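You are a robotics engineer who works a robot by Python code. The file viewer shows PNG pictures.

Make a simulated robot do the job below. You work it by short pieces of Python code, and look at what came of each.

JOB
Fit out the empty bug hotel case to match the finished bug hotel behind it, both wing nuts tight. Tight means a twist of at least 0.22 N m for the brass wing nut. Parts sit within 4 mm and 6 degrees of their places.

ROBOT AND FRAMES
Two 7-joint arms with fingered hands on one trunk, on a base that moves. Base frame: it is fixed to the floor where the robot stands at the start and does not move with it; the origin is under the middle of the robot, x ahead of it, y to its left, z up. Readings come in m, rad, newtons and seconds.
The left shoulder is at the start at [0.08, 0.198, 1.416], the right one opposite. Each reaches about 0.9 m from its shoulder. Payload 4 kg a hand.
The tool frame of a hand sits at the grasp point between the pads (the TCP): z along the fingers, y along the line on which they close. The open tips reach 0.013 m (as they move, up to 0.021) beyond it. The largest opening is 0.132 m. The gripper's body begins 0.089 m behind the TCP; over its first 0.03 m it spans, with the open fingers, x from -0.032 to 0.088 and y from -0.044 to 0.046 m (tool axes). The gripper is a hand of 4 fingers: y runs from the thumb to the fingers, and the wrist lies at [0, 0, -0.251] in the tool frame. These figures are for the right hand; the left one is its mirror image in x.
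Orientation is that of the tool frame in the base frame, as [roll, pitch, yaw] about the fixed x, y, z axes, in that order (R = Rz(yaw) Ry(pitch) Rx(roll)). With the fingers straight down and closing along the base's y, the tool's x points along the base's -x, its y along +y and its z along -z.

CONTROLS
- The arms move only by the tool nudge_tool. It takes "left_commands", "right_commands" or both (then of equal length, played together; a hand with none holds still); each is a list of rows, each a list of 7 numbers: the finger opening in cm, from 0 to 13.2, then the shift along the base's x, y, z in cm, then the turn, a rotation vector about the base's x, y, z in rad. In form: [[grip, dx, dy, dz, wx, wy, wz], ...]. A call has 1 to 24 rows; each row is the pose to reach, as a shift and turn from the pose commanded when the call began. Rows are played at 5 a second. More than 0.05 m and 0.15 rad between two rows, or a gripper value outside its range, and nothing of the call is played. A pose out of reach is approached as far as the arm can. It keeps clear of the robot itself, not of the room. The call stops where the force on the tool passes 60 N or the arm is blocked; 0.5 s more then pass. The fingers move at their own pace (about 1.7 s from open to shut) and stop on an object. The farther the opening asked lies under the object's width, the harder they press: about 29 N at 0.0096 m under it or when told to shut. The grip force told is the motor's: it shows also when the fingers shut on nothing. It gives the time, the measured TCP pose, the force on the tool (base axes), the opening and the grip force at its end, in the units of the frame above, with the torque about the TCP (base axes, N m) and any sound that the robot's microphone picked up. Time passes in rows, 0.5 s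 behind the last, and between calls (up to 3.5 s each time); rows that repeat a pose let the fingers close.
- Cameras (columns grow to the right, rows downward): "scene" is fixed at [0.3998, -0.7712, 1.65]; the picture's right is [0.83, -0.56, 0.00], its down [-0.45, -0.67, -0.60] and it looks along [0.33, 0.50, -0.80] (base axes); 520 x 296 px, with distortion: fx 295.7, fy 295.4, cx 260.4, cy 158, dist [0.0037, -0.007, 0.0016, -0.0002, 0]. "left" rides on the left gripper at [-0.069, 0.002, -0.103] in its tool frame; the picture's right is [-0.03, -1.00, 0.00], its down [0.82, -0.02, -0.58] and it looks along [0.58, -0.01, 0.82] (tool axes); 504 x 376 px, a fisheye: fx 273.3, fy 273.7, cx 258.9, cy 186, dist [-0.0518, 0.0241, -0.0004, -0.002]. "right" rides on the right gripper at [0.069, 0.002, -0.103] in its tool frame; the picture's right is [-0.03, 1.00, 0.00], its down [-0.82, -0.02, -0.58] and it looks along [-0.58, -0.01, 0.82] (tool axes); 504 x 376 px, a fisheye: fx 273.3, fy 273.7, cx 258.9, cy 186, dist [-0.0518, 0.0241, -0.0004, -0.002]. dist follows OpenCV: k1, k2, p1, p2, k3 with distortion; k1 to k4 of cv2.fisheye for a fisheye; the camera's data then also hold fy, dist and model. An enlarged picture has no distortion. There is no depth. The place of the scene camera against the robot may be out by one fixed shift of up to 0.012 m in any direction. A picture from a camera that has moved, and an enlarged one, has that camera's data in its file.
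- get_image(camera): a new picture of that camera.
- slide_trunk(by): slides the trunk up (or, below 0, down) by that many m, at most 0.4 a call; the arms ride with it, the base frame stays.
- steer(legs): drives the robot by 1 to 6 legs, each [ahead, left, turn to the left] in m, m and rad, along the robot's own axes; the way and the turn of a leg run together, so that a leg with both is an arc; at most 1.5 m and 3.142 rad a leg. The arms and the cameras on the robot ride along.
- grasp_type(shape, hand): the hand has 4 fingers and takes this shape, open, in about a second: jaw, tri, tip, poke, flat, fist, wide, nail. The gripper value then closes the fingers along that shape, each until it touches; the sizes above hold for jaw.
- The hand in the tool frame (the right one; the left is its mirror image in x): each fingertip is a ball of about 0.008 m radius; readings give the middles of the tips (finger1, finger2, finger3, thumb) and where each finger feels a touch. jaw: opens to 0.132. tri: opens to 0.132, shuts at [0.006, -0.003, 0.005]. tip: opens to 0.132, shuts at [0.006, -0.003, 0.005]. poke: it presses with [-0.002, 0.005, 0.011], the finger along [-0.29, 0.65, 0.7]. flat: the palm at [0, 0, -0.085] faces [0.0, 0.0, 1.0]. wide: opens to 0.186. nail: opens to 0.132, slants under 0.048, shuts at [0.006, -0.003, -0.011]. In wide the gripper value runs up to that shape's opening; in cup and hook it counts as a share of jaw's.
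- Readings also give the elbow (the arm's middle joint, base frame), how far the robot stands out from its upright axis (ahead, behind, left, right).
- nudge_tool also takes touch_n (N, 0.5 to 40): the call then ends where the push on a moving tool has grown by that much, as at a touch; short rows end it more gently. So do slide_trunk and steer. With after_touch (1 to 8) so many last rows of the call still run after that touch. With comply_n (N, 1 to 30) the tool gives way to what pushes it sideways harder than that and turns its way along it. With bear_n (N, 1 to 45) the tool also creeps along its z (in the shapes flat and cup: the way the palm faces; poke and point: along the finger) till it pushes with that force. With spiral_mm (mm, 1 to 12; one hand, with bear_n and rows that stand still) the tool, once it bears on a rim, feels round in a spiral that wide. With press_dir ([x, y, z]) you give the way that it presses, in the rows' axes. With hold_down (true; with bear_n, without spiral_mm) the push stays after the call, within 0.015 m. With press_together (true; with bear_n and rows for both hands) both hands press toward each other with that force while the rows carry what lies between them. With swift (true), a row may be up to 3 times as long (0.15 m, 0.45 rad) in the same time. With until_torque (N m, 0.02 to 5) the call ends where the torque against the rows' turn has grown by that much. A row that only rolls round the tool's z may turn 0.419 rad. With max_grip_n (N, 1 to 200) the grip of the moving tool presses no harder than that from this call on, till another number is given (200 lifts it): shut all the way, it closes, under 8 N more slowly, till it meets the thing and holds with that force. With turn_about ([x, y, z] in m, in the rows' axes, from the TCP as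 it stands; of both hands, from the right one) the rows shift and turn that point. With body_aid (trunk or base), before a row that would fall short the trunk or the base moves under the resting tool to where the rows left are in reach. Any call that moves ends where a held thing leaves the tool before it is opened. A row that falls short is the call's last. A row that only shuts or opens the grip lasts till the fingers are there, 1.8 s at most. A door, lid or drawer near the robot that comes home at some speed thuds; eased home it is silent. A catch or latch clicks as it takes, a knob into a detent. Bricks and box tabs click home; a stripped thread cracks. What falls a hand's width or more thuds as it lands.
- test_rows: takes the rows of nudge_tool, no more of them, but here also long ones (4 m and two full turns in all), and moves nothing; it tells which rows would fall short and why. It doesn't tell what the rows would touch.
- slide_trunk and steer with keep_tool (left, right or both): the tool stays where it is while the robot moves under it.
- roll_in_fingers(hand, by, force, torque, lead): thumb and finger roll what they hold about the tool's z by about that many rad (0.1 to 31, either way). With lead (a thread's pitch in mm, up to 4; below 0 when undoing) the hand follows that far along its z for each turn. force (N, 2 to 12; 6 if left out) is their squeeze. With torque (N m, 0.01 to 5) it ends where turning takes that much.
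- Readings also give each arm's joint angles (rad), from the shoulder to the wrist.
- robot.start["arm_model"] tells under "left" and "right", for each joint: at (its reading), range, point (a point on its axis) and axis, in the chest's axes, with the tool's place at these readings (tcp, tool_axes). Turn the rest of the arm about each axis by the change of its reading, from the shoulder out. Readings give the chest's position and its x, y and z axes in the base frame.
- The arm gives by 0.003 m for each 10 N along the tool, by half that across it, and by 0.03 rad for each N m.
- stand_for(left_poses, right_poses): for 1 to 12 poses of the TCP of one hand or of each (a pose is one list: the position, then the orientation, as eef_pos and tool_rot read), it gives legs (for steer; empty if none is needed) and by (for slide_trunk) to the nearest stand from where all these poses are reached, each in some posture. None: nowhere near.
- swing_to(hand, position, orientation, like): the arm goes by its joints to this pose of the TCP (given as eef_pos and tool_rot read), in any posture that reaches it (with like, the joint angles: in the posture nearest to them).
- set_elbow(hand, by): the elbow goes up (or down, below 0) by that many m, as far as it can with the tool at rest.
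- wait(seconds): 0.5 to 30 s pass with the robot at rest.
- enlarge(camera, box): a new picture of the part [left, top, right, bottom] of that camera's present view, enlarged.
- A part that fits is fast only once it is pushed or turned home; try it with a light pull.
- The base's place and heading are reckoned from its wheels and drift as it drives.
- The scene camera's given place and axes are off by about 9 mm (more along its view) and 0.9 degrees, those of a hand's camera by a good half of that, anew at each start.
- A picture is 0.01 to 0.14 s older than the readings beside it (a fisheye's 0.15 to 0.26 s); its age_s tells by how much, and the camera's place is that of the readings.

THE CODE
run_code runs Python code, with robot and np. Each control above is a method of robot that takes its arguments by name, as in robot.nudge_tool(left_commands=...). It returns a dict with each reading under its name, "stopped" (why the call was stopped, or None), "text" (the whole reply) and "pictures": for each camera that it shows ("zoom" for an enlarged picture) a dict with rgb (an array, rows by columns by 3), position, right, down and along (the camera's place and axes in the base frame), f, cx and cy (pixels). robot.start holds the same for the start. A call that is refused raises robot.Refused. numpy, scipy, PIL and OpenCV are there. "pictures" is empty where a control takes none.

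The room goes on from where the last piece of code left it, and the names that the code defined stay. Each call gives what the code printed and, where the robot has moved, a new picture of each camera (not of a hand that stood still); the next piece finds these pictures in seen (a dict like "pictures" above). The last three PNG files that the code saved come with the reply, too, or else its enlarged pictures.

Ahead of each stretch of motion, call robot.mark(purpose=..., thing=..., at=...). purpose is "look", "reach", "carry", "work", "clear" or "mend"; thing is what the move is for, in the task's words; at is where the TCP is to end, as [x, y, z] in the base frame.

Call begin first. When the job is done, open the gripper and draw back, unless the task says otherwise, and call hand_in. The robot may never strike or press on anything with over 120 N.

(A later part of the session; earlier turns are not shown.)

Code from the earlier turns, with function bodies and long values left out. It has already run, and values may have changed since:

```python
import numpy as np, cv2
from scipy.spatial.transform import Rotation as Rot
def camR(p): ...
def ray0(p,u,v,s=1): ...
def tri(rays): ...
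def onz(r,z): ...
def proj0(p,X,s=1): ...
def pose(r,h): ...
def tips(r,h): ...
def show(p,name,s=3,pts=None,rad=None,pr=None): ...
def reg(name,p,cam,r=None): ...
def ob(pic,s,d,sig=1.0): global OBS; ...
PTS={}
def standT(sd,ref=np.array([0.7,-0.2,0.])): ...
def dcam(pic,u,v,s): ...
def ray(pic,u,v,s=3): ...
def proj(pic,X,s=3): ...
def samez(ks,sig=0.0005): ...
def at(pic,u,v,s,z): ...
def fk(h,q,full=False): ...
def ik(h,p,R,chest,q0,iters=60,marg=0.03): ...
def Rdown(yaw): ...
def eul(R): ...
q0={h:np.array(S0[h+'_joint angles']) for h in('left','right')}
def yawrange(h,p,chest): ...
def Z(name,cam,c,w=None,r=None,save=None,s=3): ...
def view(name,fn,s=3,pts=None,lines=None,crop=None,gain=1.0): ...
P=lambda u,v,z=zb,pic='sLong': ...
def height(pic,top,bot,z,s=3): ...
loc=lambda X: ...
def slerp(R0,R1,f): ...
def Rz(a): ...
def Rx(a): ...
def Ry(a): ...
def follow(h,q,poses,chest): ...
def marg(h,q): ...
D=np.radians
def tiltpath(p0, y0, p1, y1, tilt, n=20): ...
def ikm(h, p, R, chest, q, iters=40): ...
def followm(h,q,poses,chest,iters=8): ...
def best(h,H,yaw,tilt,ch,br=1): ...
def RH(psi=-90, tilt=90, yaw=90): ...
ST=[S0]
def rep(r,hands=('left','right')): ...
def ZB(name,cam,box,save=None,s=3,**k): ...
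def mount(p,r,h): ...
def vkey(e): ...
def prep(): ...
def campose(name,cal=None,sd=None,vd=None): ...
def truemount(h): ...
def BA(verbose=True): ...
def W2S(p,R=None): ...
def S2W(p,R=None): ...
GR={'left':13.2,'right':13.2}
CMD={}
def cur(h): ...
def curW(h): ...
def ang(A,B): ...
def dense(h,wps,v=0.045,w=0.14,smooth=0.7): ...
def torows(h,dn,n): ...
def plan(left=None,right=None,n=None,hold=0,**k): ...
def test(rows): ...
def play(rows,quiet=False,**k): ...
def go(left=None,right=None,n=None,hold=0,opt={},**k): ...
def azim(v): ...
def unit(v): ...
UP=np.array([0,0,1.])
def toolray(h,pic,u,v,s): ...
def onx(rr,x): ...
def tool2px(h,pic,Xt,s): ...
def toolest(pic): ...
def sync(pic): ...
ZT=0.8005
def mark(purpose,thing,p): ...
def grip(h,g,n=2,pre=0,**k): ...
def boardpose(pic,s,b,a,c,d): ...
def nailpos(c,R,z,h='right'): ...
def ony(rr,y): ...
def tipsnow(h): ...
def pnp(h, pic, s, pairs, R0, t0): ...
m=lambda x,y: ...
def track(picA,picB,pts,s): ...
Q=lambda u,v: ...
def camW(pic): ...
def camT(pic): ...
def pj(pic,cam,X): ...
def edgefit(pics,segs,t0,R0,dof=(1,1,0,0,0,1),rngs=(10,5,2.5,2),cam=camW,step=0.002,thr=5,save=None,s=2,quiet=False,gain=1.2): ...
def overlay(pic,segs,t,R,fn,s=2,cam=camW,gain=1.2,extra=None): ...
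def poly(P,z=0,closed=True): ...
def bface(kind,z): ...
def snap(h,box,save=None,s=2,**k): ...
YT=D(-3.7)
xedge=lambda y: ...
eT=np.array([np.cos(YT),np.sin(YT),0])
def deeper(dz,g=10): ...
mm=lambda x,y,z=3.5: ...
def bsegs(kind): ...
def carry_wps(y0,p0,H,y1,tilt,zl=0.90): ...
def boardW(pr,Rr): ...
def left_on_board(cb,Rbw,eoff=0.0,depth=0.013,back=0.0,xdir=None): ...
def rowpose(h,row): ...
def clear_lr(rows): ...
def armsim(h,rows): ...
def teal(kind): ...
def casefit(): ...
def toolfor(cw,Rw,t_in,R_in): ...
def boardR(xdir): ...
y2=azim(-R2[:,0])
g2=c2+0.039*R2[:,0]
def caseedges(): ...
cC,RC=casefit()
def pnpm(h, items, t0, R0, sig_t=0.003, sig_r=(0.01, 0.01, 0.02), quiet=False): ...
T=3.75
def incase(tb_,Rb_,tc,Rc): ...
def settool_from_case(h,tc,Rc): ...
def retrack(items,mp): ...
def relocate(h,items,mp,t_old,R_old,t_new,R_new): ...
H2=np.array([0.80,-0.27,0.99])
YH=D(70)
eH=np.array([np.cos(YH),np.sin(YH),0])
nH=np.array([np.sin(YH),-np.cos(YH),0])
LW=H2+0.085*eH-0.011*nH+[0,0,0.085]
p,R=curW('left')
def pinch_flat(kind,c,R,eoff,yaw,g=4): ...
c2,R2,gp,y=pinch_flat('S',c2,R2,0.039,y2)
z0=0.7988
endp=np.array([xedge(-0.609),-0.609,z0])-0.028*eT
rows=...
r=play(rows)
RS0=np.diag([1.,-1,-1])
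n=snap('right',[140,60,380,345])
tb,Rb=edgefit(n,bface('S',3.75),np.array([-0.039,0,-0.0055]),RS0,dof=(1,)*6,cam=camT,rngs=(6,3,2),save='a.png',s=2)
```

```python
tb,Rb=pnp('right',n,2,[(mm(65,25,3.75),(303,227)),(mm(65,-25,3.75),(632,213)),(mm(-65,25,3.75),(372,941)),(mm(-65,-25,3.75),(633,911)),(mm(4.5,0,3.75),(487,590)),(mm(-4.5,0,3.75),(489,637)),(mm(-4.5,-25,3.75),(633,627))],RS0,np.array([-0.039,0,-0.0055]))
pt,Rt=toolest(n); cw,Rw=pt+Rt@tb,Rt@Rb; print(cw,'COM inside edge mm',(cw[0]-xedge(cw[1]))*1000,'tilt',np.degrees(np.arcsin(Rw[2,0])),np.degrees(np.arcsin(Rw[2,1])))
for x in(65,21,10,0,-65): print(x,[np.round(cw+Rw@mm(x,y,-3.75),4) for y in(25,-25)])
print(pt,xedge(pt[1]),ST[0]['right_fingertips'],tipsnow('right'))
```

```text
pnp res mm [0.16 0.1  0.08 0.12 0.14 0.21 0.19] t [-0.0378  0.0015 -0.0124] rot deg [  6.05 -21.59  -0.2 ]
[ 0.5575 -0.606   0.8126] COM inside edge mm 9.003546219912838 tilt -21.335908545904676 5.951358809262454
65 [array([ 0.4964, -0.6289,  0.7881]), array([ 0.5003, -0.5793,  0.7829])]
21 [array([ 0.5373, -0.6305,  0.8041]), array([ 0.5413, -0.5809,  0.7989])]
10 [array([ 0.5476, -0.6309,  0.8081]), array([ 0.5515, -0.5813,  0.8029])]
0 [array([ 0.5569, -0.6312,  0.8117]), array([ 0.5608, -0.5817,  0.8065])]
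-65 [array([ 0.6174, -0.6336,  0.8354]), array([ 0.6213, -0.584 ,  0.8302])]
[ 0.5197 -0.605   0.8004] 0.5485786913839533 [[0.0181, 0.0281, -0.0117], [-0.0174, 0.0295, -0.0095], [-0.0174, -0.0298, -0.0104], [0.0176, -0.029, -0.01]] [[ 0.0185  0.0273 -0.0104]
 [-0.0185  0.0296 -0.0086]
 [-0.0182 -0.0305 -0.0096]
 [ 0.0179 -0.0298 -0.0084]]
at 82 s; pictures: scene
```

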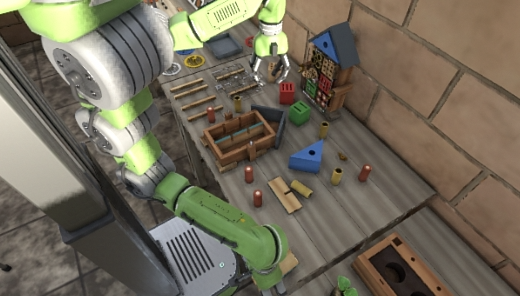

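```python
mark('mend','short divider',pt+[0.005,0,0.002])
r=robot.nudge_tool(right_commands=[[3.6,0.25,0,0.12,0,0,0],[3.6,0.5,-0.03,0.22,0,0,0],[3.6,0.5,-0.03,0.22,0,0,0],[5.2,0.5,-0.03,0.22,0,0,0],[5.2,0.5,-0.03,0.22,0,0,0]]); GR['right']=5.2; CMD.pop('right',None)
rep(r,['right']); print(r.get('right_touch'),r['right_fingertips'])
n=snap('right',[140,60,380,345],'a.png',2)
```

```text
t 83.4 stopped: None
right [ 0.5291 -0.6069  0.8033] rpy [180.   -0.2 176.5] F [0.8, 0.0, -0.5] T [-0.03, 0.01, 0.01] w 0.0507 gf 0.0 q [ 1.09 -0.42  0.17  1.8   2.53  1.89 -0.07]
["right joints allow a turn about the tool's z of: [2.967, -2.967]", 'stops so far: 1']
None [[0.0178, 0.0335, -0.0088], [-0.0177, 0.0343, -0.0085], [-0.0181, -0.0344, -0.0084], [0.0179, -0.0344, -0.0071]]
at 83 s; pictures: scene, right, a.png
```

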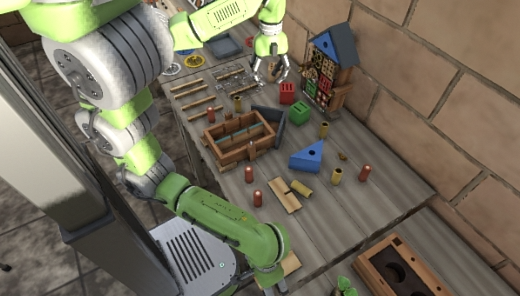

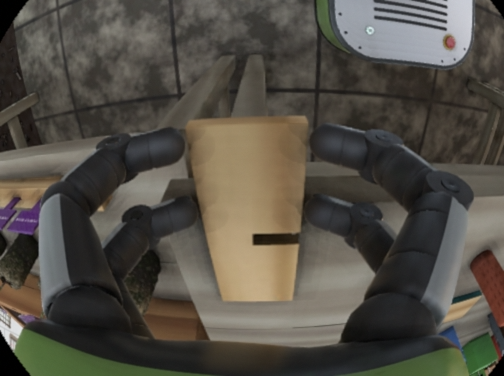

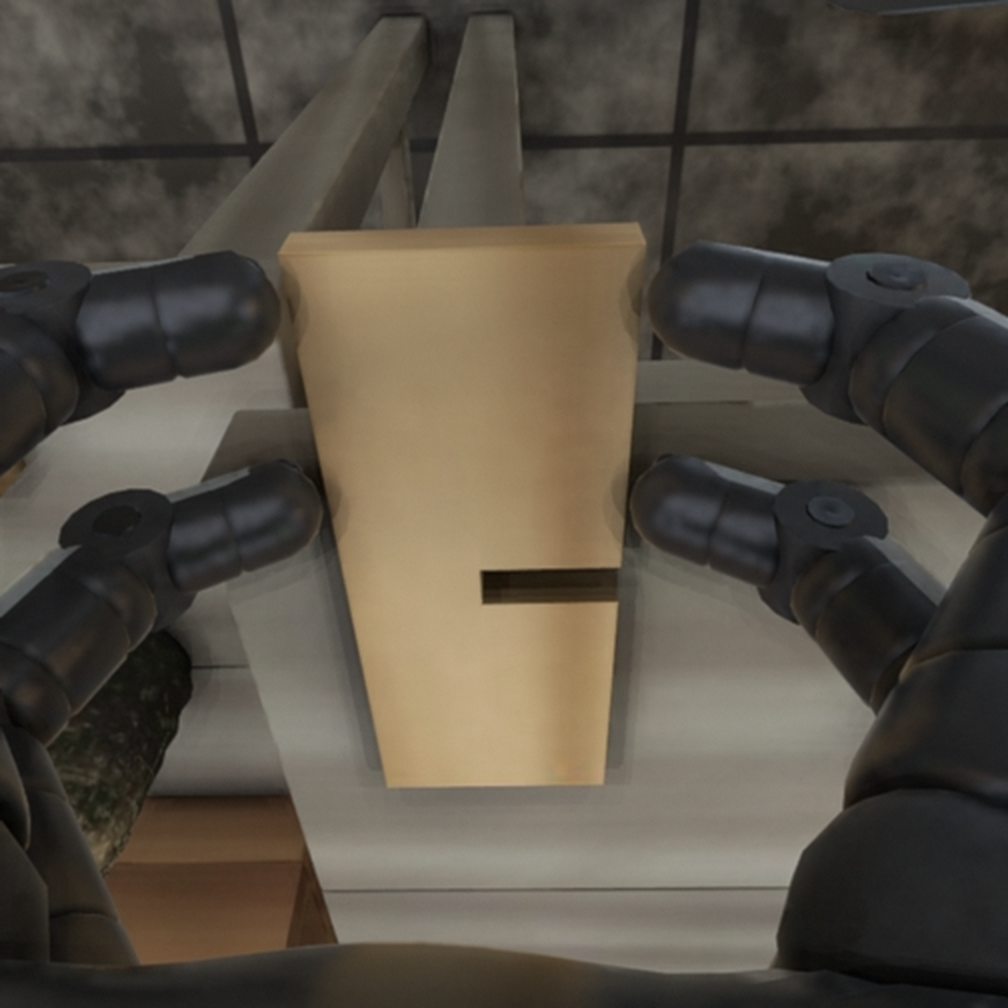

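```python
tb,Rb=pnp('right',n,2,[(mm(65,25,3.75),(279,252)),(mm(65,-25,3.75),(646,244)),(mm(-65,25,3.75),(387,787)),(mm(-65,-25,3.75),(604,784)),(mm(4.5,0,3.75),(481,571)),(mm(-4.5,0,3.75),(482,604)),(mm(-4.5,-25,3.75),(617,601)),(mm(4.5,-25,3.75),(619,569)),(mm(65,25,-3.75),(291,233)),(mm(65,-25,-3.75),(638,223))],RS0,np.array([-0.039,0,-0.0055]))
pt,Rt=toolest(n); cw,Rw=pt+Rt@tb,Rt@Rb; print(cw,'COM inside edge mm',(cw[0]-xedge(cw[1]))*1000,'TCP from edge',(pt[0]-xedge(pt[1]))*1000)
print(tb+Rb@mm(39,0,0))
```

```text
pnp res mm [0.26 0.04 0.13 0.27 0.33 0.19 0.21 0.43 0.1  0.14] t [-0.0397  0.0004 -0.0026] rot deg [-0.31 -0.4  -0.6 ]
[ 0.5638 -0.607   0.8049] COM inside edge mm 15.329568467087107 TCP from edge -24.4895868864482
[-0.0007  0.     -0.0023]
at 83 s; pictures: none, as the robot has not moved
```

```python
mark('reach','short divider',pt-[0.001,0,0.008])
def deepgrip(dx,dy,dz):
    r=robot.nudge_tool(right_commands=[[5.2,dx,dy,-dz*0.3,0,0,0],[5.2,dx,dy,-dz*0.7,0,0,0],[5.2,dx,dy,-dz,0,0,0],[5.2,dx,dy,-dz,0,0,0]]); rep(r,['right']); print(r.get('right_touch'))
    if abs(r['right_force'][2])>2 or any(r.get('right_touch') or []): return r
    r=robot.nudge_tool(right_commands=[[3.6,0,0,0,0,0,0]],max_grip_n=7); GR['right']=3.6; CMD.pop('right',None); rep(r,['right']); print(r.get('right_touch'),r['right_fingertips']); return r
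r=deepgrip(-0.15,0,0.8)
n=snap('right',[140,60,380,345])
tb,Rb=edgefit(n,bface('S',3.75),np.array([-0.041,0,-0.0105]),RS0,dof=(1,)*6,cam=camT,rngs=(5,3,2),save='a.png',s=2); print(tb,[tb+Rb@mm(x,y,0) for x in(59,23) for y in(25,-25)])
```

```text
t 84.3 stopped: None
right [ 0.5272 -0.6083  0.7953] rpy [180.   -0.1 176.5] F [-1.1, 0.7, 0.6] T [0.03, 0.0, 0.0] w 0.0508 gf 0.1 q [ 1.1  -0.41  0.16  1.78  2.55  1.86 -0.06]
["right joints allow a turn about the tool's z of: [2.967, -2.967]", 'stops so far: 1']
[None, [-0.025, 0.0335, -0.0048], [-0.0251, -0.0342, -0.0048], None]
fit ['r33'] shift mm [-0.42  0.97  1.24] deg [-0.31 -0.37 -0.79] inl 201 / 201 / 203 rms 0.24
[-0.0414  0.001  -0.0093] [array([ 0.0172, -0.0248, -0.0087]), array([ 0.0179,  0.0252, -0.009 ]), array([-0.0188, -0.0243, -0.009 ]), array([-0.0181,  0.0256, -0.0092])]
at 84 s; pictures: scene, right, a.png
```

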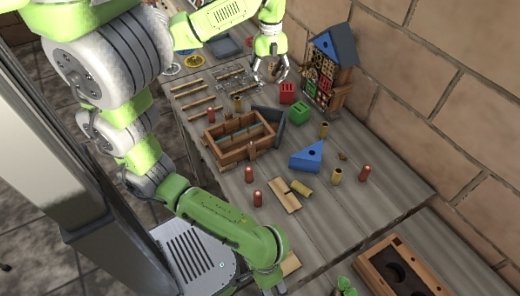

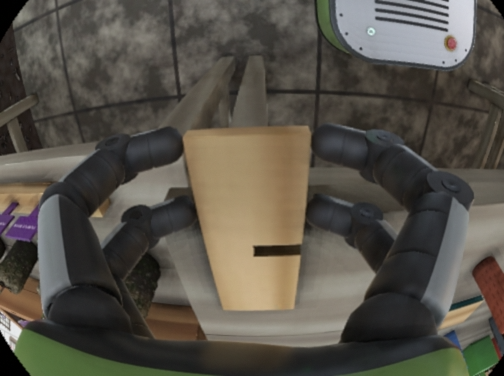

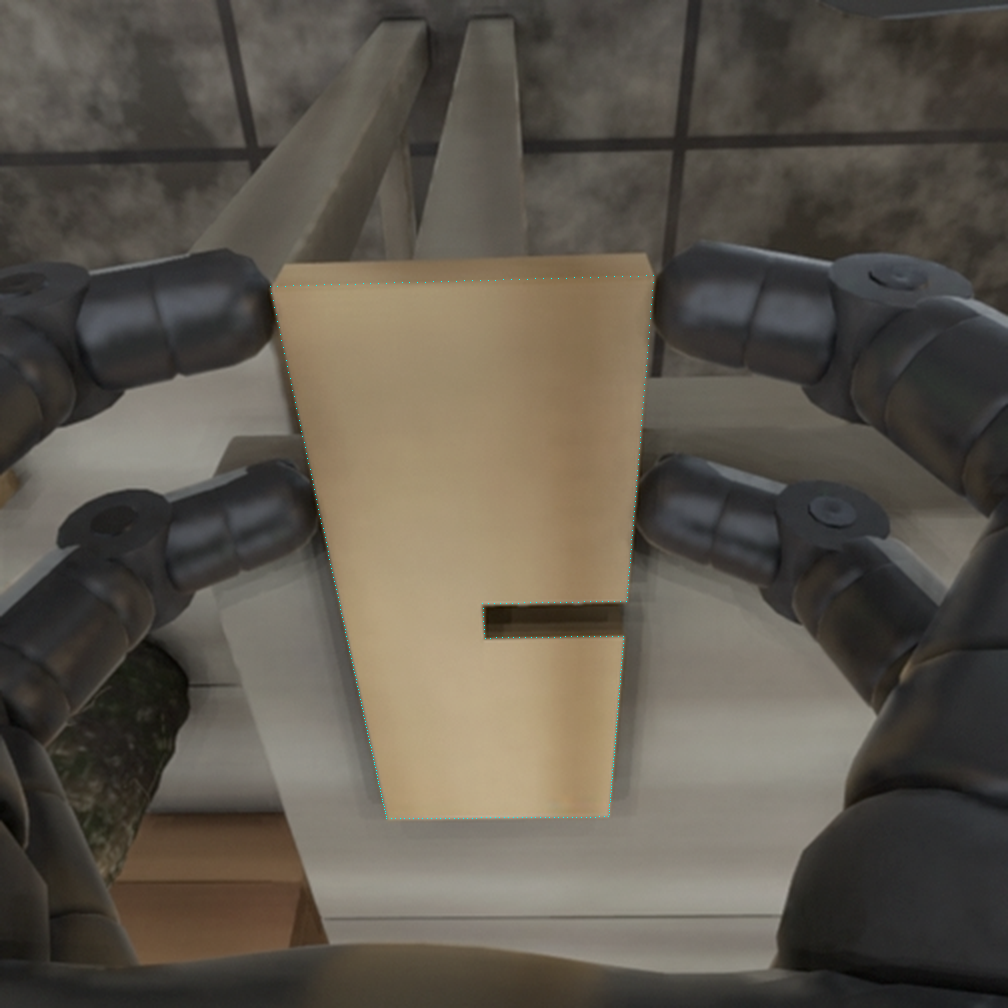

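```python
r=robot.nudge_tool(right_commands=[[5.2,-0.07,0.04,-0.13,0,0,0],[5.2,-0.07,0.04,-0.13,0,0,0],[3.6,-0.07,0.04,-0.13,0,0,0]],max_grip_n=7); GR['right']=3.6; CMD.pop('right',None); rep(r,['right']); print(r.get('right_touch'),r['right_fingertips'])
tch=np.array([t if t else [9,9,9] for t in r.get('right_touch') or [None]*4]); ft=np.array(r['right_fingertips'])
if np.abs(tch[:,2]-ft[:,2]).mean()<0.0018:
    mark('carry','short divider',H2)
    r=robot.nudge_tool(right_commands=[[3.6,x,0,z,0,0,0] for x,z in((0,0.3),(0,0.9),(0.3,1.6),(0.8,2.0))],max_grip_n=10); rep(r,['right']); print(r.get('right_touch'))
n=snap('right',[140,60,380,345])
tb,Rb=edgefit(n,bface('S',3.75),np.array([-0.042,0,-0.0105]),RS0,dof=(1,)*6,cam=camT,rngs=(5,3,2),save='a.png',s=1); print(tb,[tb+Rb@mm(x,y,0) for x in(59,23) for y in(25,-25)])
```

```text
t 85.8 stopped: None
right [ 0.5269 -0.6062  0.7926] rpy [180.   -0.2 176.5] F [-0.9, 0.4, 0.3] T [-0.03, 0.02, 0.02] w 0.0476 gf 7.1 q [ 1.1  -0.4   0.16  1.78  2.55  1.85 -0.06]
["right joints allow a turn about the tool's z of: [2.967, -2.967]", 'stops so far: 1']
[[0.0185, 0.0247, -0.0098], [-0.02, 0.0257, -0.0087], [-0.0188, -0.0246, -0.0107], [0.0182, -0.0253, -0.0095]] [[0.0181, 0.0299, -0.0101], [-0.0185, 0.0306, -0.0102], [-0.0177, -0.0312, -0.0098], [0.0175, -0.0301, -0.0087]]
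t 87.1 stopped: None
right [ 0.5356 -0.6044  0.8113] rpy [-179.9   -0.3  176.5] F [-0.1, -0.6, -0.1] T [0.01, 0.0, 0.01] w 0.0462 gf 9.3 q [ 1.07 -0.42  0.19  1.82  2.51  1.94 -0.06]
["right joints allow a turn about the tool's z of: [2.967, -2.967]", 'stops so far: 1']
[[0.0186, 0.0253, -0.0104], [-0.0184, 0.025, -0.0104], [-0.0175, -0.0251, -0.0107], [0.0175, -0.0248, -0.0086]]
fit ['r34'] shift mm [ 3.58  0.17 -3.01] deg [-0.73  0.95 -0.62] inl 158 / 160 / 203 rms 0.16
[-0.0384  0.0002 -0.0135] [array([ 0.0203, -0.0255, -0.0142]), array([ 0.0208,  0.0245, -0.0148]), array([-0.0157, -0.0251, -0.0136]), array([-0.0152,  0.0249, -0.0142])]
at 87 s; pictures: scene, right, a.png
```

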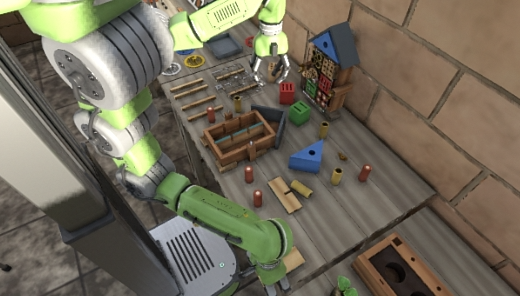

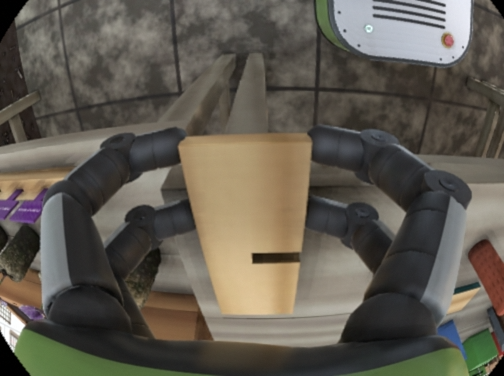

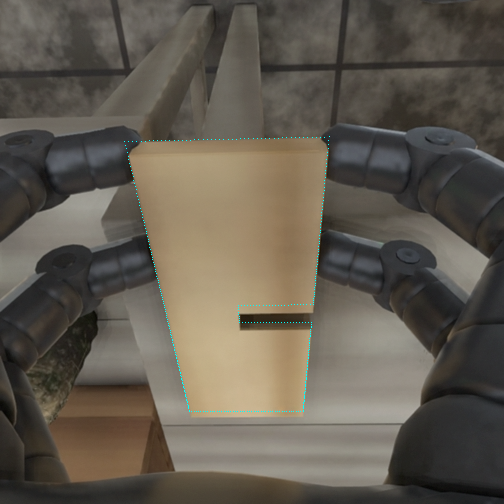

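```python
tb,Rb=pnp('right',n,1,[(mm(65,25,3.75),(130,156)),(mm(65,-25,3.75),(327,151)),(mm(-65,25,3.75),(191,416)),(mm(-65,-25,3.75),(303,416)),(mm(4.5,0,3.75),(239,315)),(mm(-4.5,0,3.75),(239,330)),(mm(65,25,-3.75),(136,141)),(mm(65,-25,-3.75),(322,137))],RS0,np.array([-0.042,0,-0.012]))
SF=bface('S',3.75)+[(mm(65,23,-3.75),mm(65,-23,-3.75))]
tb,Rb=edgefit(n,SF,tb,Rb,dof=(1,)*6,cam=camT,rngs=(2,2),save='a.png',s=1); print(tb,[tb+Rb@mm(x,y,0) for x in(59,23) for y in(25,-25)],tipsnow('right'))
```

```text
pnp res mm [0.41 0.01 0.17 0.16 0.69 0.39 0.38 0.38] t [-0.0425  0.0002 -0.0132] rot deg [-0.73  0.61 -0.7 ]
fit ['r34'] shift mm [ 0.49  0.01 -0.37] deg [0.05 0.   0.06] inl 225 / 226 / 226 rms 0.27
[-0.042   0.0002 -0.0136] [array([ 0.0167, -0.0254, -0.0139]), array([ 0.0172,  0.0246, -0.0145]), array([-0.0193, -0.025 , -0.0136]), array([-0.0187,  0.025 , -0.0142])] [[ 0.0184  0.0283 -0.0116]
 [-0.0176  0.0295 -0.0109]
 [-0.0184 -0.0325 -0.0108]
 [ 0.0177 -0.0328 -0.0095]]
at 87 s; pictures: scene, a.png
```

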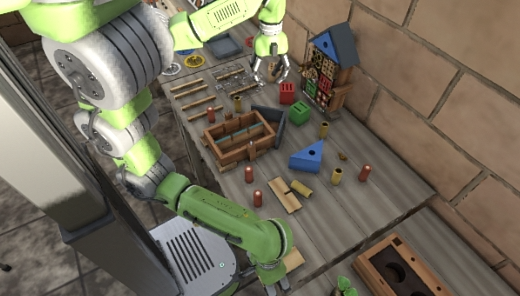

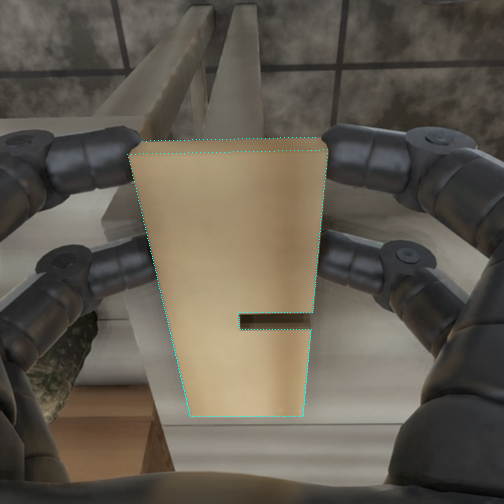

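```python
def bez(ctrl,f):
    c=np.array(ctrl,float)
    while len(c)>1: c=c[:-1]*(1-f)+c[1:]*f
    return c[0]
def sm(f,a,b): x=np.clip((f-a)/(b-a),0,1); return x*x*(3-2*x)*0.5+x*0.5
def tilt_carry(p0,y0,H):
    ctrl=[p0,[p0[0]+0.08,p0[1],0.93],[0.80,-0.58,0.99],[0.84,-0.40,0.99],H]
    return [(bez(ctrl,f),Rdown(y0+(YH-y0)*sm(f,0.15,1.0))@Rx(D(90)*sm(f,0.25,1.0)),None,0.04) for f in np.linspace(0,1,13)[1:]]
p0,R0=curW('right'); rows=plan(right=tilt_carry(p0,azim(-R0[:,0]),H2),w=0.15); print(len(rows['right']),test(rows)[:200])
for (q,P_),row in list(zip(armsim('right',rows['right']),rows['right']))[1::2]: print(np.round(q,2),np.round(P_[2],2),np.round(P_[3],2),np.round(P_[5],2),np.round(rowpose('right',row)[0],3))
```

```text
19 every row is in reach
right fingertips at the last pose, as now bent (base frame): [[0.787, -0.285, 0.961], [0.8, -0.252, 0.96], [0.8, -0.252, 1.022], [0.789, -0.286, 1.022]]
[ 0.95 -0.41  0.25  1.86  2.42  2.1  -0.04] [ 0.38 -0.34  1.27] [ 0.39 -0.35  1.09] [ 0.57 -0.6   1.1 ] [ 0.561 -0.601  0.846]
[ 0.76 -0.37  0.36  1.86  2.26  2.35 -0.07] [ 0.38 -0.36  1.26] [ 0.4  -0.38  1.1 ] [ 0.62 -0.59  1.15] [ 0.62  -0.591  0.896]
[ 0.48 -0.34  0.42  1.88  2.12  2.39 -0.03] [ 0.37 -0.37  1.26] [ 0.42 -0.4   1.1 ] [ 0.68 -0.53  1.18] [ 0.682 -0.568  0.933]
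[ 0.19 -0.33  0.4   1.94  2.02  2.24  0.12] [ 0.37 -0.39  1.26] [ 0.41 -0.4   1.1 ] [ 0.7  -0.45  1.19] [ 0.73  -0.536  0.957]
[-0.08 -0.35  0.33  1.98  1.94  2.02  0.31] [ 0.36 -0.4   1.26] [ 0.4  -0.4   1.09] [ 0.69 -0.38  1.18] [ 0.764 -0.5    0.971]
[-0.32 -0.36  0.25  1.98  1.82  1.79  0.53] [ 0.37 -0.42  1.26] [ 0.38 -0.41  1.09] [ 0.67 -0.32  1.15] [ 0.789 -0.458  0.98 ]
[-0.55 -0.36  0.16  1.92  1.64  1.6   0.8 ] [ 0.37 -0.43  1.26] [ 0.37 -0.43  1.09] [ 0.64 -0.27  1.1 ] [ 0.805 -0.409  0.986]
[-0.76 -0.32  0.07  1.8   1.37  1.51  1.08] [ 0.38 -0.44  1.26] [ 0.38 -0.44  1.09] [ 0.6  -0.23  1.05] [ 0.811 -0.349  0.989]
[-0.94 -0.22  0.    1.63  1.1   1.56  1.28] [ 0.4  -0.43  1.26] [ 0.4  -0.43  1.08] [ 0.57 -0.19  1.  ] [ 0.803 -0.283  0.99 ]
at 87 s; pictures: scene
```

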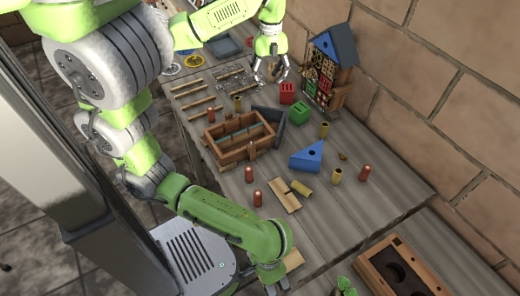

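```python
mark('carry','short divider',H2)
r=play(rows); print(r.get('right_touch'),r['right_fingertips'])
nr=snap('right',[140,60,380,345]); tb,Rb=edgefit(nr,SF,tb,Rb,dof=(1,)*6,cam=camT,rngs=(3,2,2),save='a.png',s=1); print(tb)
nl=snap('left',[170,60,350,260]); cb,Rbw=boardW(*toolest(nr)); overlay(nl,teal('S'),cb,Rbw,'b.png',2)
```

```text
right meas-cmd mm [ 0.8 -2.   1.4] deg [-0.19  0.32  0.43]
t 91.4 stopped: None
right [ 0.8046 -0.2726  0.9914] rpy [ -90.2   -0.3 -109.4] F [-0.4, 0.1, -0.5] T [-0.03, 0.01, -0.03] w 0.0461 gf 10.1 q [-0.97 -0.23  0.02  1.6   1.06  1.56  1.3 ]
["right joints allow a turn about the tool's z of: [1.571, -4.363]", 'stops so far: 1']
[[0.0184, 0.0249, -0.0101], [-0.0191, 0.0245, -0.0104], [-0.0181, -0.0248, -0.0109], [0.0182, -0.0252, -0.0091]] [[0.018, 0.03, -0.0101], [-0.0185, 0.0306, -0.0102], [-0.0178, -0.03, -0.0114], [0.0175, -0.0301, -0.0087]]
fit ['r35'] shift mm [0.17 0.22 0.02] deg [ 0.46 -0.33 -0.27] inl 211 / 219 / 226 rms 0.35
[-0.0419  0.0005 -0.0136]
at 91 s; pictures: scene, right, a.png, b.png
```

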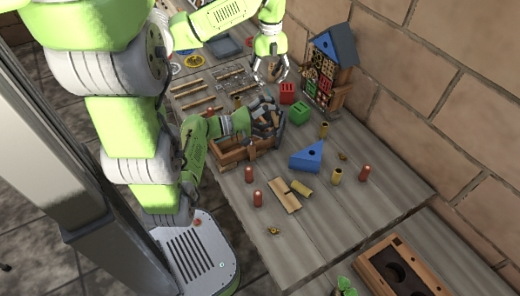

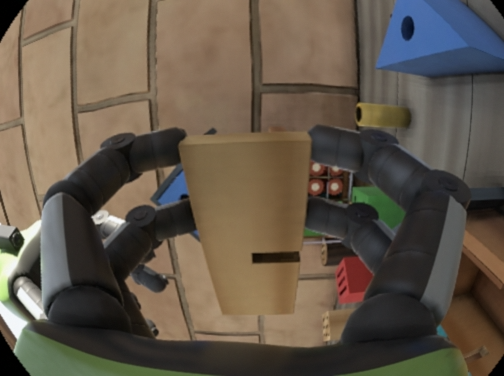

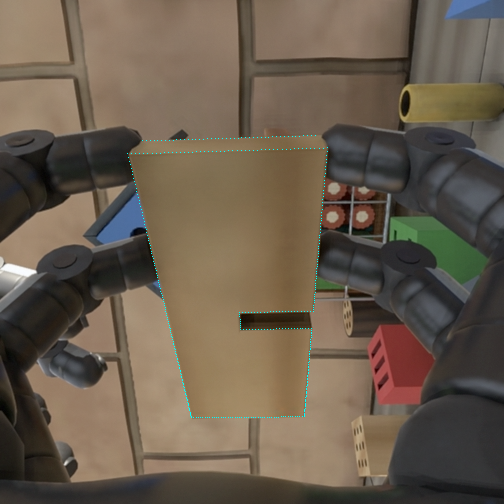

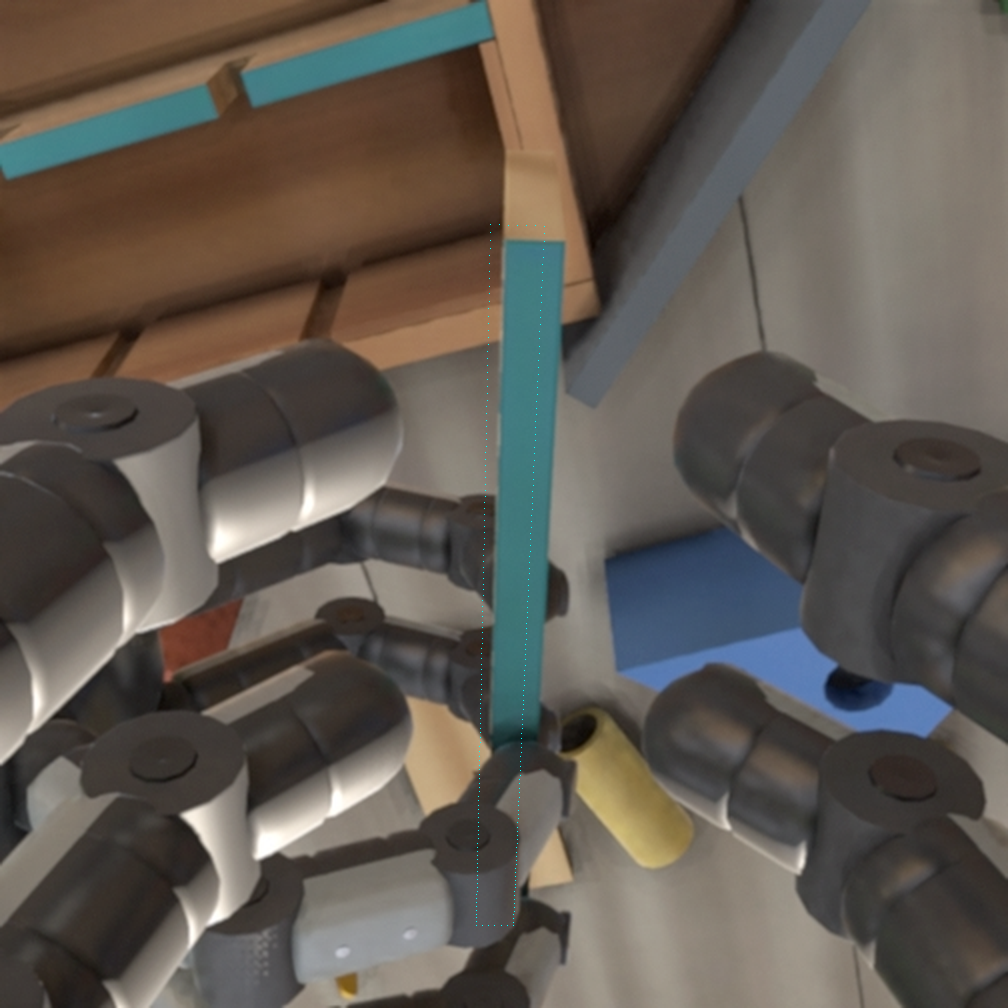

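```python
def tealS(T=3.75,x1=65): return [(mm(-65,25,z),mm(x1,25,z)) for z in(-T,T)]+[(mm(-65,25,-T),mm(-65,25,T))]
pt,Rt=toolest(nl); t_,R_=Rt.T@(cb-pt),Rt.T@Rbw; print(tool2px('left',nl,np.array([t_+R_@mm(-65,25,z) for z in(-T,T)]),2))
t_,R_=pnpm('left',[((-65,25,T),nl,505,240,2),((-65,25,-T),nl,565,241,2),((-65,-25,T),nl,506,150,2),((-65,-25,-T),nl,555,151,2)],t_,R_,sig_t=0.002,sig_r=(.005,.004,.005))
t_,R_=edgefit(nl,tealS(x1=10),t_,R_,dof=(0,1,0,0,0,1),cam=camT,rngs=(3,2))
cb,Rbw=pt+Rt@t_,Rt@R_; CMD['left']=W2S(pt,Rt)
pg,Rg=left_on_board(cb,Rbw,eoff=-0.032,depth=0.014,xdir=Rt[:,0]); print(Rt.T@(pg-pt),np.degrees(Rot.from_matrix(Rt.T@Rg).as_rotvec()))
rows=plan(left=[(pg-Rg[:,2]*0.03,Rg,2.3),(pg,Rg,2.0,0.012)],v=0.02,smooth=0.5); t=test(rows); print(t[:30])
if t.startswith('every'):
    mark('reach','short divider',pg); r=play(rows,quiet=True); print(r['stopped'])
    if not r['stopped']: r=grip('left',0.0,n=2,max_grip_n=18); print(r['right_force'],r.get('right_touch'))
```

```text
[[546.6562 226.0616]
 [488.6482 224.571 ]]
shift [ 1.51 -2.38 -1.35] [0.15 0.02 0.02] res [0.18 0.09 0.13 0.35]
fit ['l36'] shift mm [ 0.   -0.03  0.  ] deg [ 0.    0.   -0.02] inl 51 / 61 / 77 rms 0.39
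[ 0.0142 -0.0004  0.0664] [-0.1673  1.2111  0.1223]
every row is in reach
left fin
None
t 94.6 stopped: None
left [ 0.8178 -0.1997  1.0063] rpy [ 179.8   -0.9 -109.7] F [0.3, -0.5, 0.2] T [0.03, 0.0, 0.0] w 0.0023 gf 18.2 q [-0.45 -0.14  1.18  0.85  2.24  2.41 -0.81]
["left joints allow a turn about the tool's z of: [2.269, -4.189]", 'stops so far: 1']
tips [[-0.0177, 0.0103, 0.0047], [0.0179, 0.0098, 0.0052], [0.0177, -0.0083, 0.0052], [-0.0178, -0.0065, 0.0047]] touch [[-0.0175, 0.0051, 0.0055], [0.0179, 0.005, 0.0045], [0.0182, -0.0027, 0.0051], [-0.0179, -0.0019, 0.0046]]
[-0.6, 0.2, 0.3] [[0.0178, 0.0244, -0.0095], [-0.0186, 0.0245, -0.01], [-0.0181, -0.0247, -0.0112], [0.0198, -0.0253, -0.0086]]
at 95 s; pictures: scene, left
```

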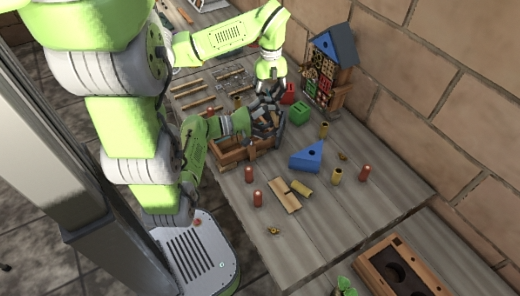

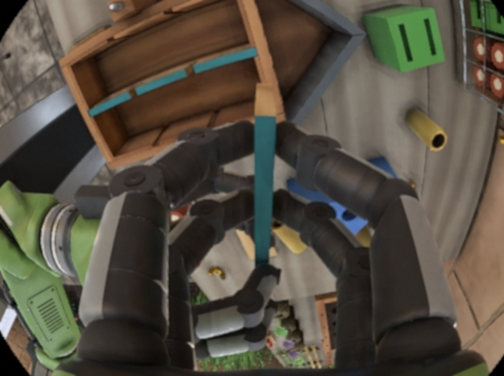

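```python
Z('sT3','scene',(300,188),50,r=ST[0]); prep()
def cylsil(o,c,a,r,L):
    # silhouette lines of a cylinder (centre c, axis a) seen from o
    v=o-c; v=v-a*(v@a); d=np.linalg.norm(v); v/=d; w=np.cross(a,v); out=[]
    for s_ in(-1,1):
        off=v*r*r/d+s_*w*r*np.sqrt(1-r*r/d/d); out.append((off-a*L/2,off+a*L/2))
    return out
def circ(r,z=0,n=28,c=(0,0)): return poly([(c[0]+r*np.cos(t),c[1]+r*np.sin(t)) for t in np.arange(n)*2*np.pi/n],z)
cT=np.array([0.7792,-0.443,ZT+0.013]); aT=unit([-0.0191,0.0653,0])
sg=cylsil(campose('sT3')[0],cT,aT,0.013,0.060)
RT=np.c_[UP,np.cross(aT,UP),aT]
ring=[(RT@np.array(a),RT@np.array(b)) for a,b in circ(9.3,-33.5)]
cT2,R_=edgefit('sT3',sg+ring,cT,np.eye(3),rngs=(12,6,3),save='a.png',s=2); print(cT2,np.degrees(azim(R_@aT)))
for pic,k in(('sD2','tube4'),('sD1','stick3')):
    for rr in(12,12.5,13,13.5): pass
print('tube dia',np.linalg.norm(at('sD2',404,95,3,0.868)-at('sD2',564,112,3,0.868)),'hole',np.linalg.norm(at('sD2',430,98,3,0.868)-at('sD2',541,109,3,0.868)),'stick',np.linalg.norm(at('sD1',387,480,3,0.868)-at('sD1',549,480,3,0.868)),'log',np.linalg.norm(PTS['log']-at('sHotel',415,440,3,0.868))*2)
print({k:PTS[k][2] for k in('tube2','tube4','stick2','stick3','stick4','gr1','red1','log','gA')})
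```

```text
fit ['sT3'] shift mm [0.49 0.16 0.  ] deg [ 0.    0.   -1.06] inl 64 / 85 / 88 rms 0.45
[ 0.7797 -0.4428  0.8135] 105.24252929120402
tube dia 0.027758469594471823 hole 0.019262498444881412 stick 0.026866672465557545 log 0.05478284986763109
{'tube2': np.float64(0.868393136150578), 'tube4': np.float64(0.8684409923831339), 'stick2': np.float64(0.8687508135590353), 'stick3': np.float64(0.8687159828951309), 'stick4': np.float64(0.8684179745548587), 'gr1': np.float64(0.8679730416571688), 'red1': np.float64(0.8675553108822442), 'log': np.float64(0.8685114040209267), 'gA': np.float64(0.8681405452129335)}
at 95 s; pictures: a.png
```

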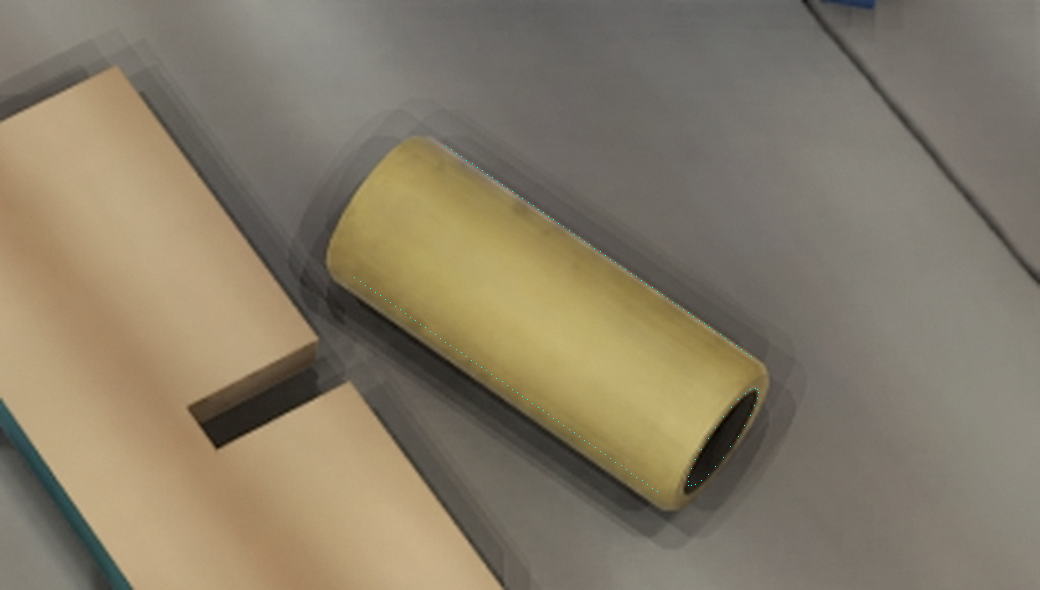

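```python
RTU=0.01375
cT=cT2*[1,1,0]+[0,0,ZT+RTU]; aT=R_@aT; sg=cylsil(campose('sT3')[0],cT,aT,RTU,0.060); RT=np.c_[UP,np.cross(aT,UP),aT]
ring=[(RT@np.array(a),RT@np.array(b)) for a,b in circ(9.6,-34)]
cT,R_=edgefit('sT3',sg+ring,cT,np.eye(3),rngs=(12,6,3)); aT=R_@aT; print(cT,np.degrees(azim(aT)))
gT=cT-0.008*aT; yT=azim(aT); ch=np.array(ST[0]['chest position']); qh=np.array(ST[0]['right_joint angles'])
def Rup(az,xup=1):
    z=np.array([np.cos(az),np.sin(az),0]); x=UP*xup; return np.c_[x,np.cross(z,x),z]
H3=np.array([0.80,-0.27,1.0])
for yw,xup in((yT,-1),(yT-np.pi,1)):
    qs=followm('right',q0['right'],[([0.75,-0.45,1.0],Rdown(0))]+[(gT+[0,0,0.1],Rdown(yw*f)) for f in np.linspace(0,1,8)],ch,30)
    print('pick',np.round(np.degrees(yw)),np.round(qs[-1],2))
    for az in(-20,-40):
        qs2=followm('right',qh,[(H3,Rz(D(az+20)*f)@Rdown(YH)@Rx(D(90))@Rz(-xup*D(90)*f)) for f in np.linspace(0,1,8)],ch,30); print('  hand-over',az,np.round(qs2[-1],2),ang(fk('right',qs2[-1])[1],Rup(D(az),xup)))
```

```text
fit ['sT3'] shift mm [-1.34 -0.15  0.  ] deg [0.   0.   0.11] inl 57 / 88 / 88 rms 0.32
[ 0.7783 -0.443   0.8143] 105.35337900868693
pick 105.0 [ 0.14 -0.37  0.91  1.24  2.35  2.23 -1.2 ]
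  hand-over -20 [-0.99 -0.31  0.19  1.52  1.05  1.6   2.85] 2.040431693023058e-05
  hand-over -40 [-1.   -0.06  0.21  1.23  0.88  2.1   2.61] 5.211293048159272e-06
pick -75.0 [ 0.14 -0.24  0.64  1.44  2.27  2.34  1.86]
  hand-over -20 [-0.99 -0.41  0.39  1.38  1.05  1.6  -0.26] 3.978164393017684e-07
  hand-over -40 [-1.   -0.14  0.4   1.1   0.89  2.1  -0.5 ] 8.65803776647713e-07
at 95 s; pictures: none, as the robot has not moved
```

```python
def jrot(h,qa,qb,f): return S2W(np.zeros(3),fk(h,np.array(qa)*(1-f)+np.array(qb)*f)[1])[1]
def blendR(h,qa,qb,Ra,Rb_,f):
    # joint-space orientation path, corrected to hit both ends exactly
    Ea=Ra@jrot(h,qa,qb,0).T; Eb=Rb_@jrot(h,qa,qb,1).T
    return slerp(Ea,Eb,f)@jrot(h,qa,qb,f)
def lowest(h,rows,pts): return [round(float(min((p+R@np.array(q))[2] for q in pts)),3) for p,R in (rowpose(h,r_) for r_ in rows)]
HANDPTS=[(x,y,z) for x in(-.03,.03) for y,z in((.04,.013),(-.04,.013),(.07,-.045),(-.07,-.045))]+[(.09,0,-.1),(0,.06,-.25),(0,-.06,-.25),(.06,0,-.25),(-.06,0,-.25)]
nl=snap('left',[200,60,330,290]); nr=snap('right',[140,60,380,345]); tb,Rb=edgefit(nr,SF,tb,Rb,dof=(1,)*6,cam=camT,rngs=(3,2,2))
pt,Rt=toolest(nl); cb,Rbw=boardW(*toolest(nr)); tl,Rl_=Rg.T@(cb-pg),Rt.T@Rbw; tl=np.array([0.032,0.0005,0.016])
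tl,Rl_=edgefit(nl,tealS(x1=10),tl,Rl_,dof=(0,1,0,0,0,1),cam=camT,rngs=(5,3,2),save='a.png',s=1); print(tl,Rl_)
Rpk=Rdown(yT-np.pi); qp=np.array([0.14,-0.24,0.64,1.44,2.27,2.34,1.86])
p,R=curW('right'); p1=p-0.055*eH-0.005*nH
wr=[(p,R,6.4,0.001),(p1,R,6.4,0.025)]; wr[0]=(p-0.0012*eH,R,6.4,0.001)
pe=np.array([gT[0],gT[1],0.90])
for f in np.linspace(0,1,9)[1:]: wr.append((bez([p1,[0.80,-0.42,1.0],[gT[0]+0.01,gT[1],0.97],pe],f),blendR('right',qh,qp,R,Rpk,f),6.4-3.0*f))
wr.append((np.array([gT[0],gT[1],0.835]),Rpk,3.4,0.03))
pI,RI=toolfor(cC+RC@[0.033,0,0.025+0.005],boardR(-RC[:,1]),tl,Rl_); p,R=curW('left')
wl=[(pI+[0.005,0,0.06],RI),(pI,RI,None,0.02)]
rr=plan(right=wr,w=0.15,smooth=0.5)['right']; rl=plan(left=wl,v=0.03)['left']; print(len(rr),len(rl))
rows={'right':rr,'left':[[0.0,0,0,0,0,0,0]]*(len(rr)-len(rl))+rl}; print(test(rows)[:100]); print(lowest('right',rr,HANDPTS))
for q,P_ in armsim('right',rr)[5::3]: print(np.round(q,2),np.round(P_[3],2),np.round(P_[5],2))
```

```text
fit ['r38'] shift mm [ 0.1   0.03 -0.67] deg [ 0.28 -0.81 -0.01] inl 185 / 197 / 226 rms 0.35
fit ['l37'] shift mm [0.  0.1 0. ] deg [0.   0.   0.19] inl 36 / 56 / 77 rms 0.27
[0.032  0.0006 0.016 ] [[ 0.9999 -0.0045  0.0107]
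 [-0.0107 -0.003   0.9999]
 [-0.0044 -1.     -0.003 ]]
25 9
every row is in reach
left fingertips at the last pose, as now bent (base frame): [[0.75, -0.11, 0.9
[0.92, 0.92, 0.92, 0.92, 0.921, 0.924, 0.927, 0.93, 0.934, 0.937, 0.935, 0.932, 0.93, 0.927, 0.924, 0.921, 0.917, 0.913, 0.908, 0.903, 0.896, 0.886, 0.864, 0.835, 0.822]
[-0.87 -0.34  0.06  1.75  1.18  1.68  1.31] [ 0.38 -0.45  1.09] [ 0.57 -0.22  1.02]
[-0.72 -0.26  0.13  1.79  1.32  1.91  1.26] [ 0.4  -0.42  1.09] [ 0.63 -0.21  1.08]
[-0.55 -0.17  0.19  1.79  1.42  2.14  1.24] [ 0.43 -0.39  1.09] [ 0.69 -0.23  1.12]
[-0.36 -0.09  0.23  1.76  1.52  2.36  1.28] [ 0.46 -0.38  1.09] [ 0.75 -0.28  1.16]
[-0.15 -0.02  0.22  1.74  1.7   2.51  1.4 ] [ 0.49 -0.39  1.1 ] [ 0.78 -0.34  1.17]
[0.06 0.03 0.13 1.76 2.04 2.48 1.66] [ 0.49 -0.4   1.09] [ 0.79 -0.42  1.16]
[ 0.14  0.08 -0.02  1.67  2.4   2.14  1.98] [ 0.48 -0.41  1.09] [ 0.78 -0.45  1.1 ]
at 95 s; pictures: scene, a.png
```

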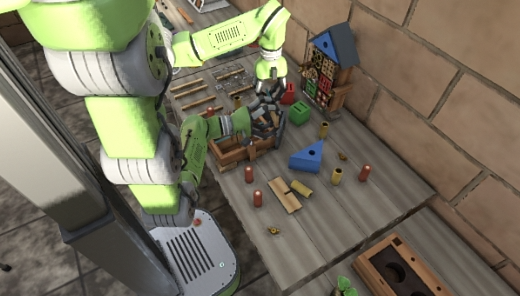

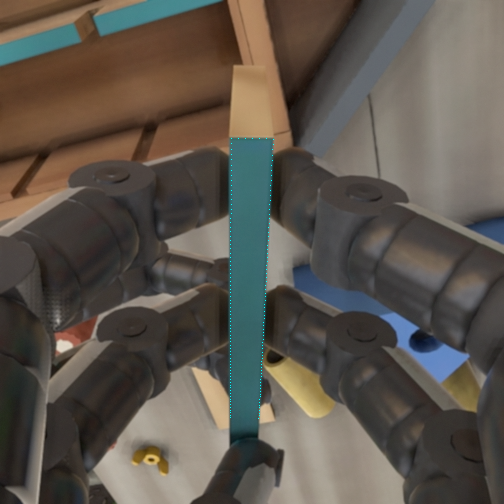

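```python
wr=wr[:2]
for f in np.linspace(0,1,9)[1:]: wr.append((bez([p1,[0.80,-0.52,1.0],[gT[0]+0.015,gT[1]-0.04,0.98],pe],f),blendR('right',qh,qp,curW('right')[1],Rpk,sm(f,0.05,1)),6.4-3.0*f))
wr.append((np.array([gT[0],gT[1],0.835]),Rpk,3.4,0.03))
rr=plan(right=wr,w=0.15,smooth=0.5)['right']
if len(rr)>24: print(len(rr))
rows={'right':rr,'left':[[0.0,0,0,0,0,0,0]]*(len(rr)-len(rl))+rl}; t=test(rows); print(len(rr),t[:40]); print(lowest('right',rr,HANDPTS))
sim=armsim('right',rr); dmin=[]
for (q,P_),rw in zip(sim,rows['left']):
    pl_=W2S(rowpose('left',rw)[0]); dmin.append(int(1000*min(np.linalg.norm(P_[j]-(pl_+[0,0,z])) for j in(5,6) for z in(0.05,0.1,0.15,0.2,0.25))))
print(dmin,[np.round(P_[3],2).tolist() for q,P_ in sim[4:14:2]])
if t.startswith('every') and min(dmin)>145:
    mark('carry','short divider',pI-[0,0,0.055]); r=play(rows); print(r['left_touch'])
```

```text
26
26 every row is in reach
left fingertips at
[0.92, 0.92, 0.92, 0.92, 0.922, 0.923, 0.925, 0.928, 0.93, 0.934, 0.936, 0.934, 0.932, 0.931, 0.929, 0.928, 0.926, 0.923, 0.921, 0.917, 0.911, 0.902, 0.887, 0.863, 0.835, 0.822]
[197, 201, 211, 223, 226, 223, 215, 206, 195, 187, 180, 164, 153, 145, 140, 143, 152, 169, 197, 234, 271, 302, 318, 323, 323, 323] [[0.35, -0.47, 1.1], [0.34, -0.46, 1.1], [0.36, -0.44, 1.09], [0.38, -0.42, 1.09], [0.41, -0.4, 1.09]]
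at 95 s; pictures: scene
```

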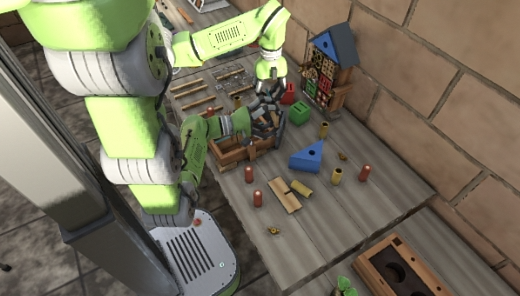

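```python
def play(rows,quiet=False,cut=None,marks=None,**k):
    n=len(next(iter(rows.values()))); parts=int(np.ceil(n/24)); cuts=np.linspace(0,n,parts+1).round().astype(int) if cut is None else [0]+list(cut)+[n]
    base={h:cur(h) for h in rows}
    for i,(a,b) in enumerate(zip(cuts[:-1],cuts[1:])):
        cmd={}
        if marks: mark(*marks[i])
        for h,r in rows.items():
            rr=np.array(r[a:b],float)
            if a>0:
                o=np.array(r[a-1]); rr[:,1:4]-=o[1:4]; rr[:,4:]=(Rot.from_rotvec(rr[:,4:])*Rot.from_rotvec(o[4:]).inv()).as_rotvec()
            if len(rows)>1 and np.abs(rr[:,1:]).max()<1e-9 and np.abs(rr[:,0]-GR[h]).max()<1e-9: continue
            cmd[h+'_commands']=rr.tolist()
        res=robot.nudge_tool(**cmd,**k); ST[0]=res
        for h in rows: GR[h]=rows[h][b-1][0]
        if res['stopped']: break
    for h,r in rows.items():
        l=np.array(r[-1]); p0,R0=base[h]; tgt=(p0+l[1:4]/100,Rot.from_rotvec(l[4:]).as_matrix()@R0); pm,Rm=pose(res,h)
        if res['stopped'] or 'bear_n' in k or 'comply_n' in k or np.linalg.norm(pm-tgt[0])>0.005: CMD.pop(h,None)
        else: CMD[h]=tgt
        if not quiet: print(h,'meas-cmd mm',np.round((pm-tgt[0])*1000,1),'deg',np.round(np.degrees(Rot.from_matrix(Rm@tgt[1].T).as_rotvec()),2))
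    if not quiet: rep(res,list(rows))
    elif res['stopped']: print(res['stopped'])
    return res
r=play(rows,cut=[5],marks=[('clear','short divider',p1),('carry','short divider',pI-[0,0,0.055])]); print(r['left_touch'])
nl=snap('left',[110,20,420,330]); pt,Rt=toolest(nl); overlay(nl,caseedges(),cC,RC,'a.png',3,extra=[(tealS(),pt+Rt@tl,Rt@Rl_)])
```

```text
right meas-cmd mm [ 1.2 -1.1  0.7] deg [-0.43 -0.16 -0.01]
left meas-cmd mm [0.8 2.1 0.5] deg [-0.02  0.08  0.11]
t 100.9 stopped: None
right [ 0.7859 -0.4525  0.8357] rpy [180.    0.5 105.5] F [0.0, 0.4, -0.2] T [0.01, 0.01, 0.01] w 0.0328 gf 0.1 q [0.14 0.05 0.02 1.62 2.43 2.08 2.03]
left [ 0.7608 -0.1268  0.9051] rpy [-179.9    0.2  -93.9] F [0.0, 0.1, -0.1] T [0.0, -0.01, 0.03] w 0.0021 gf 18.3 q [-0.35 -0.42  0.98  1.18  2.39  2.15 -0.46]
["left joints allow a turn about the tool's z of: [2.618, -3.665]", "right joints allow a turn about the tool's z of: [0.873, -5.061]", 'stops so far: 1']
[[-0.0179, 0.006, 0.0047], [0.0181, 0.0055, 0.0052], [0.0178, -0.003, 0.0053], [-0.0184, -0.0014, 0.005]]
at 101 s; pictures: scene, right, left, a.png
```

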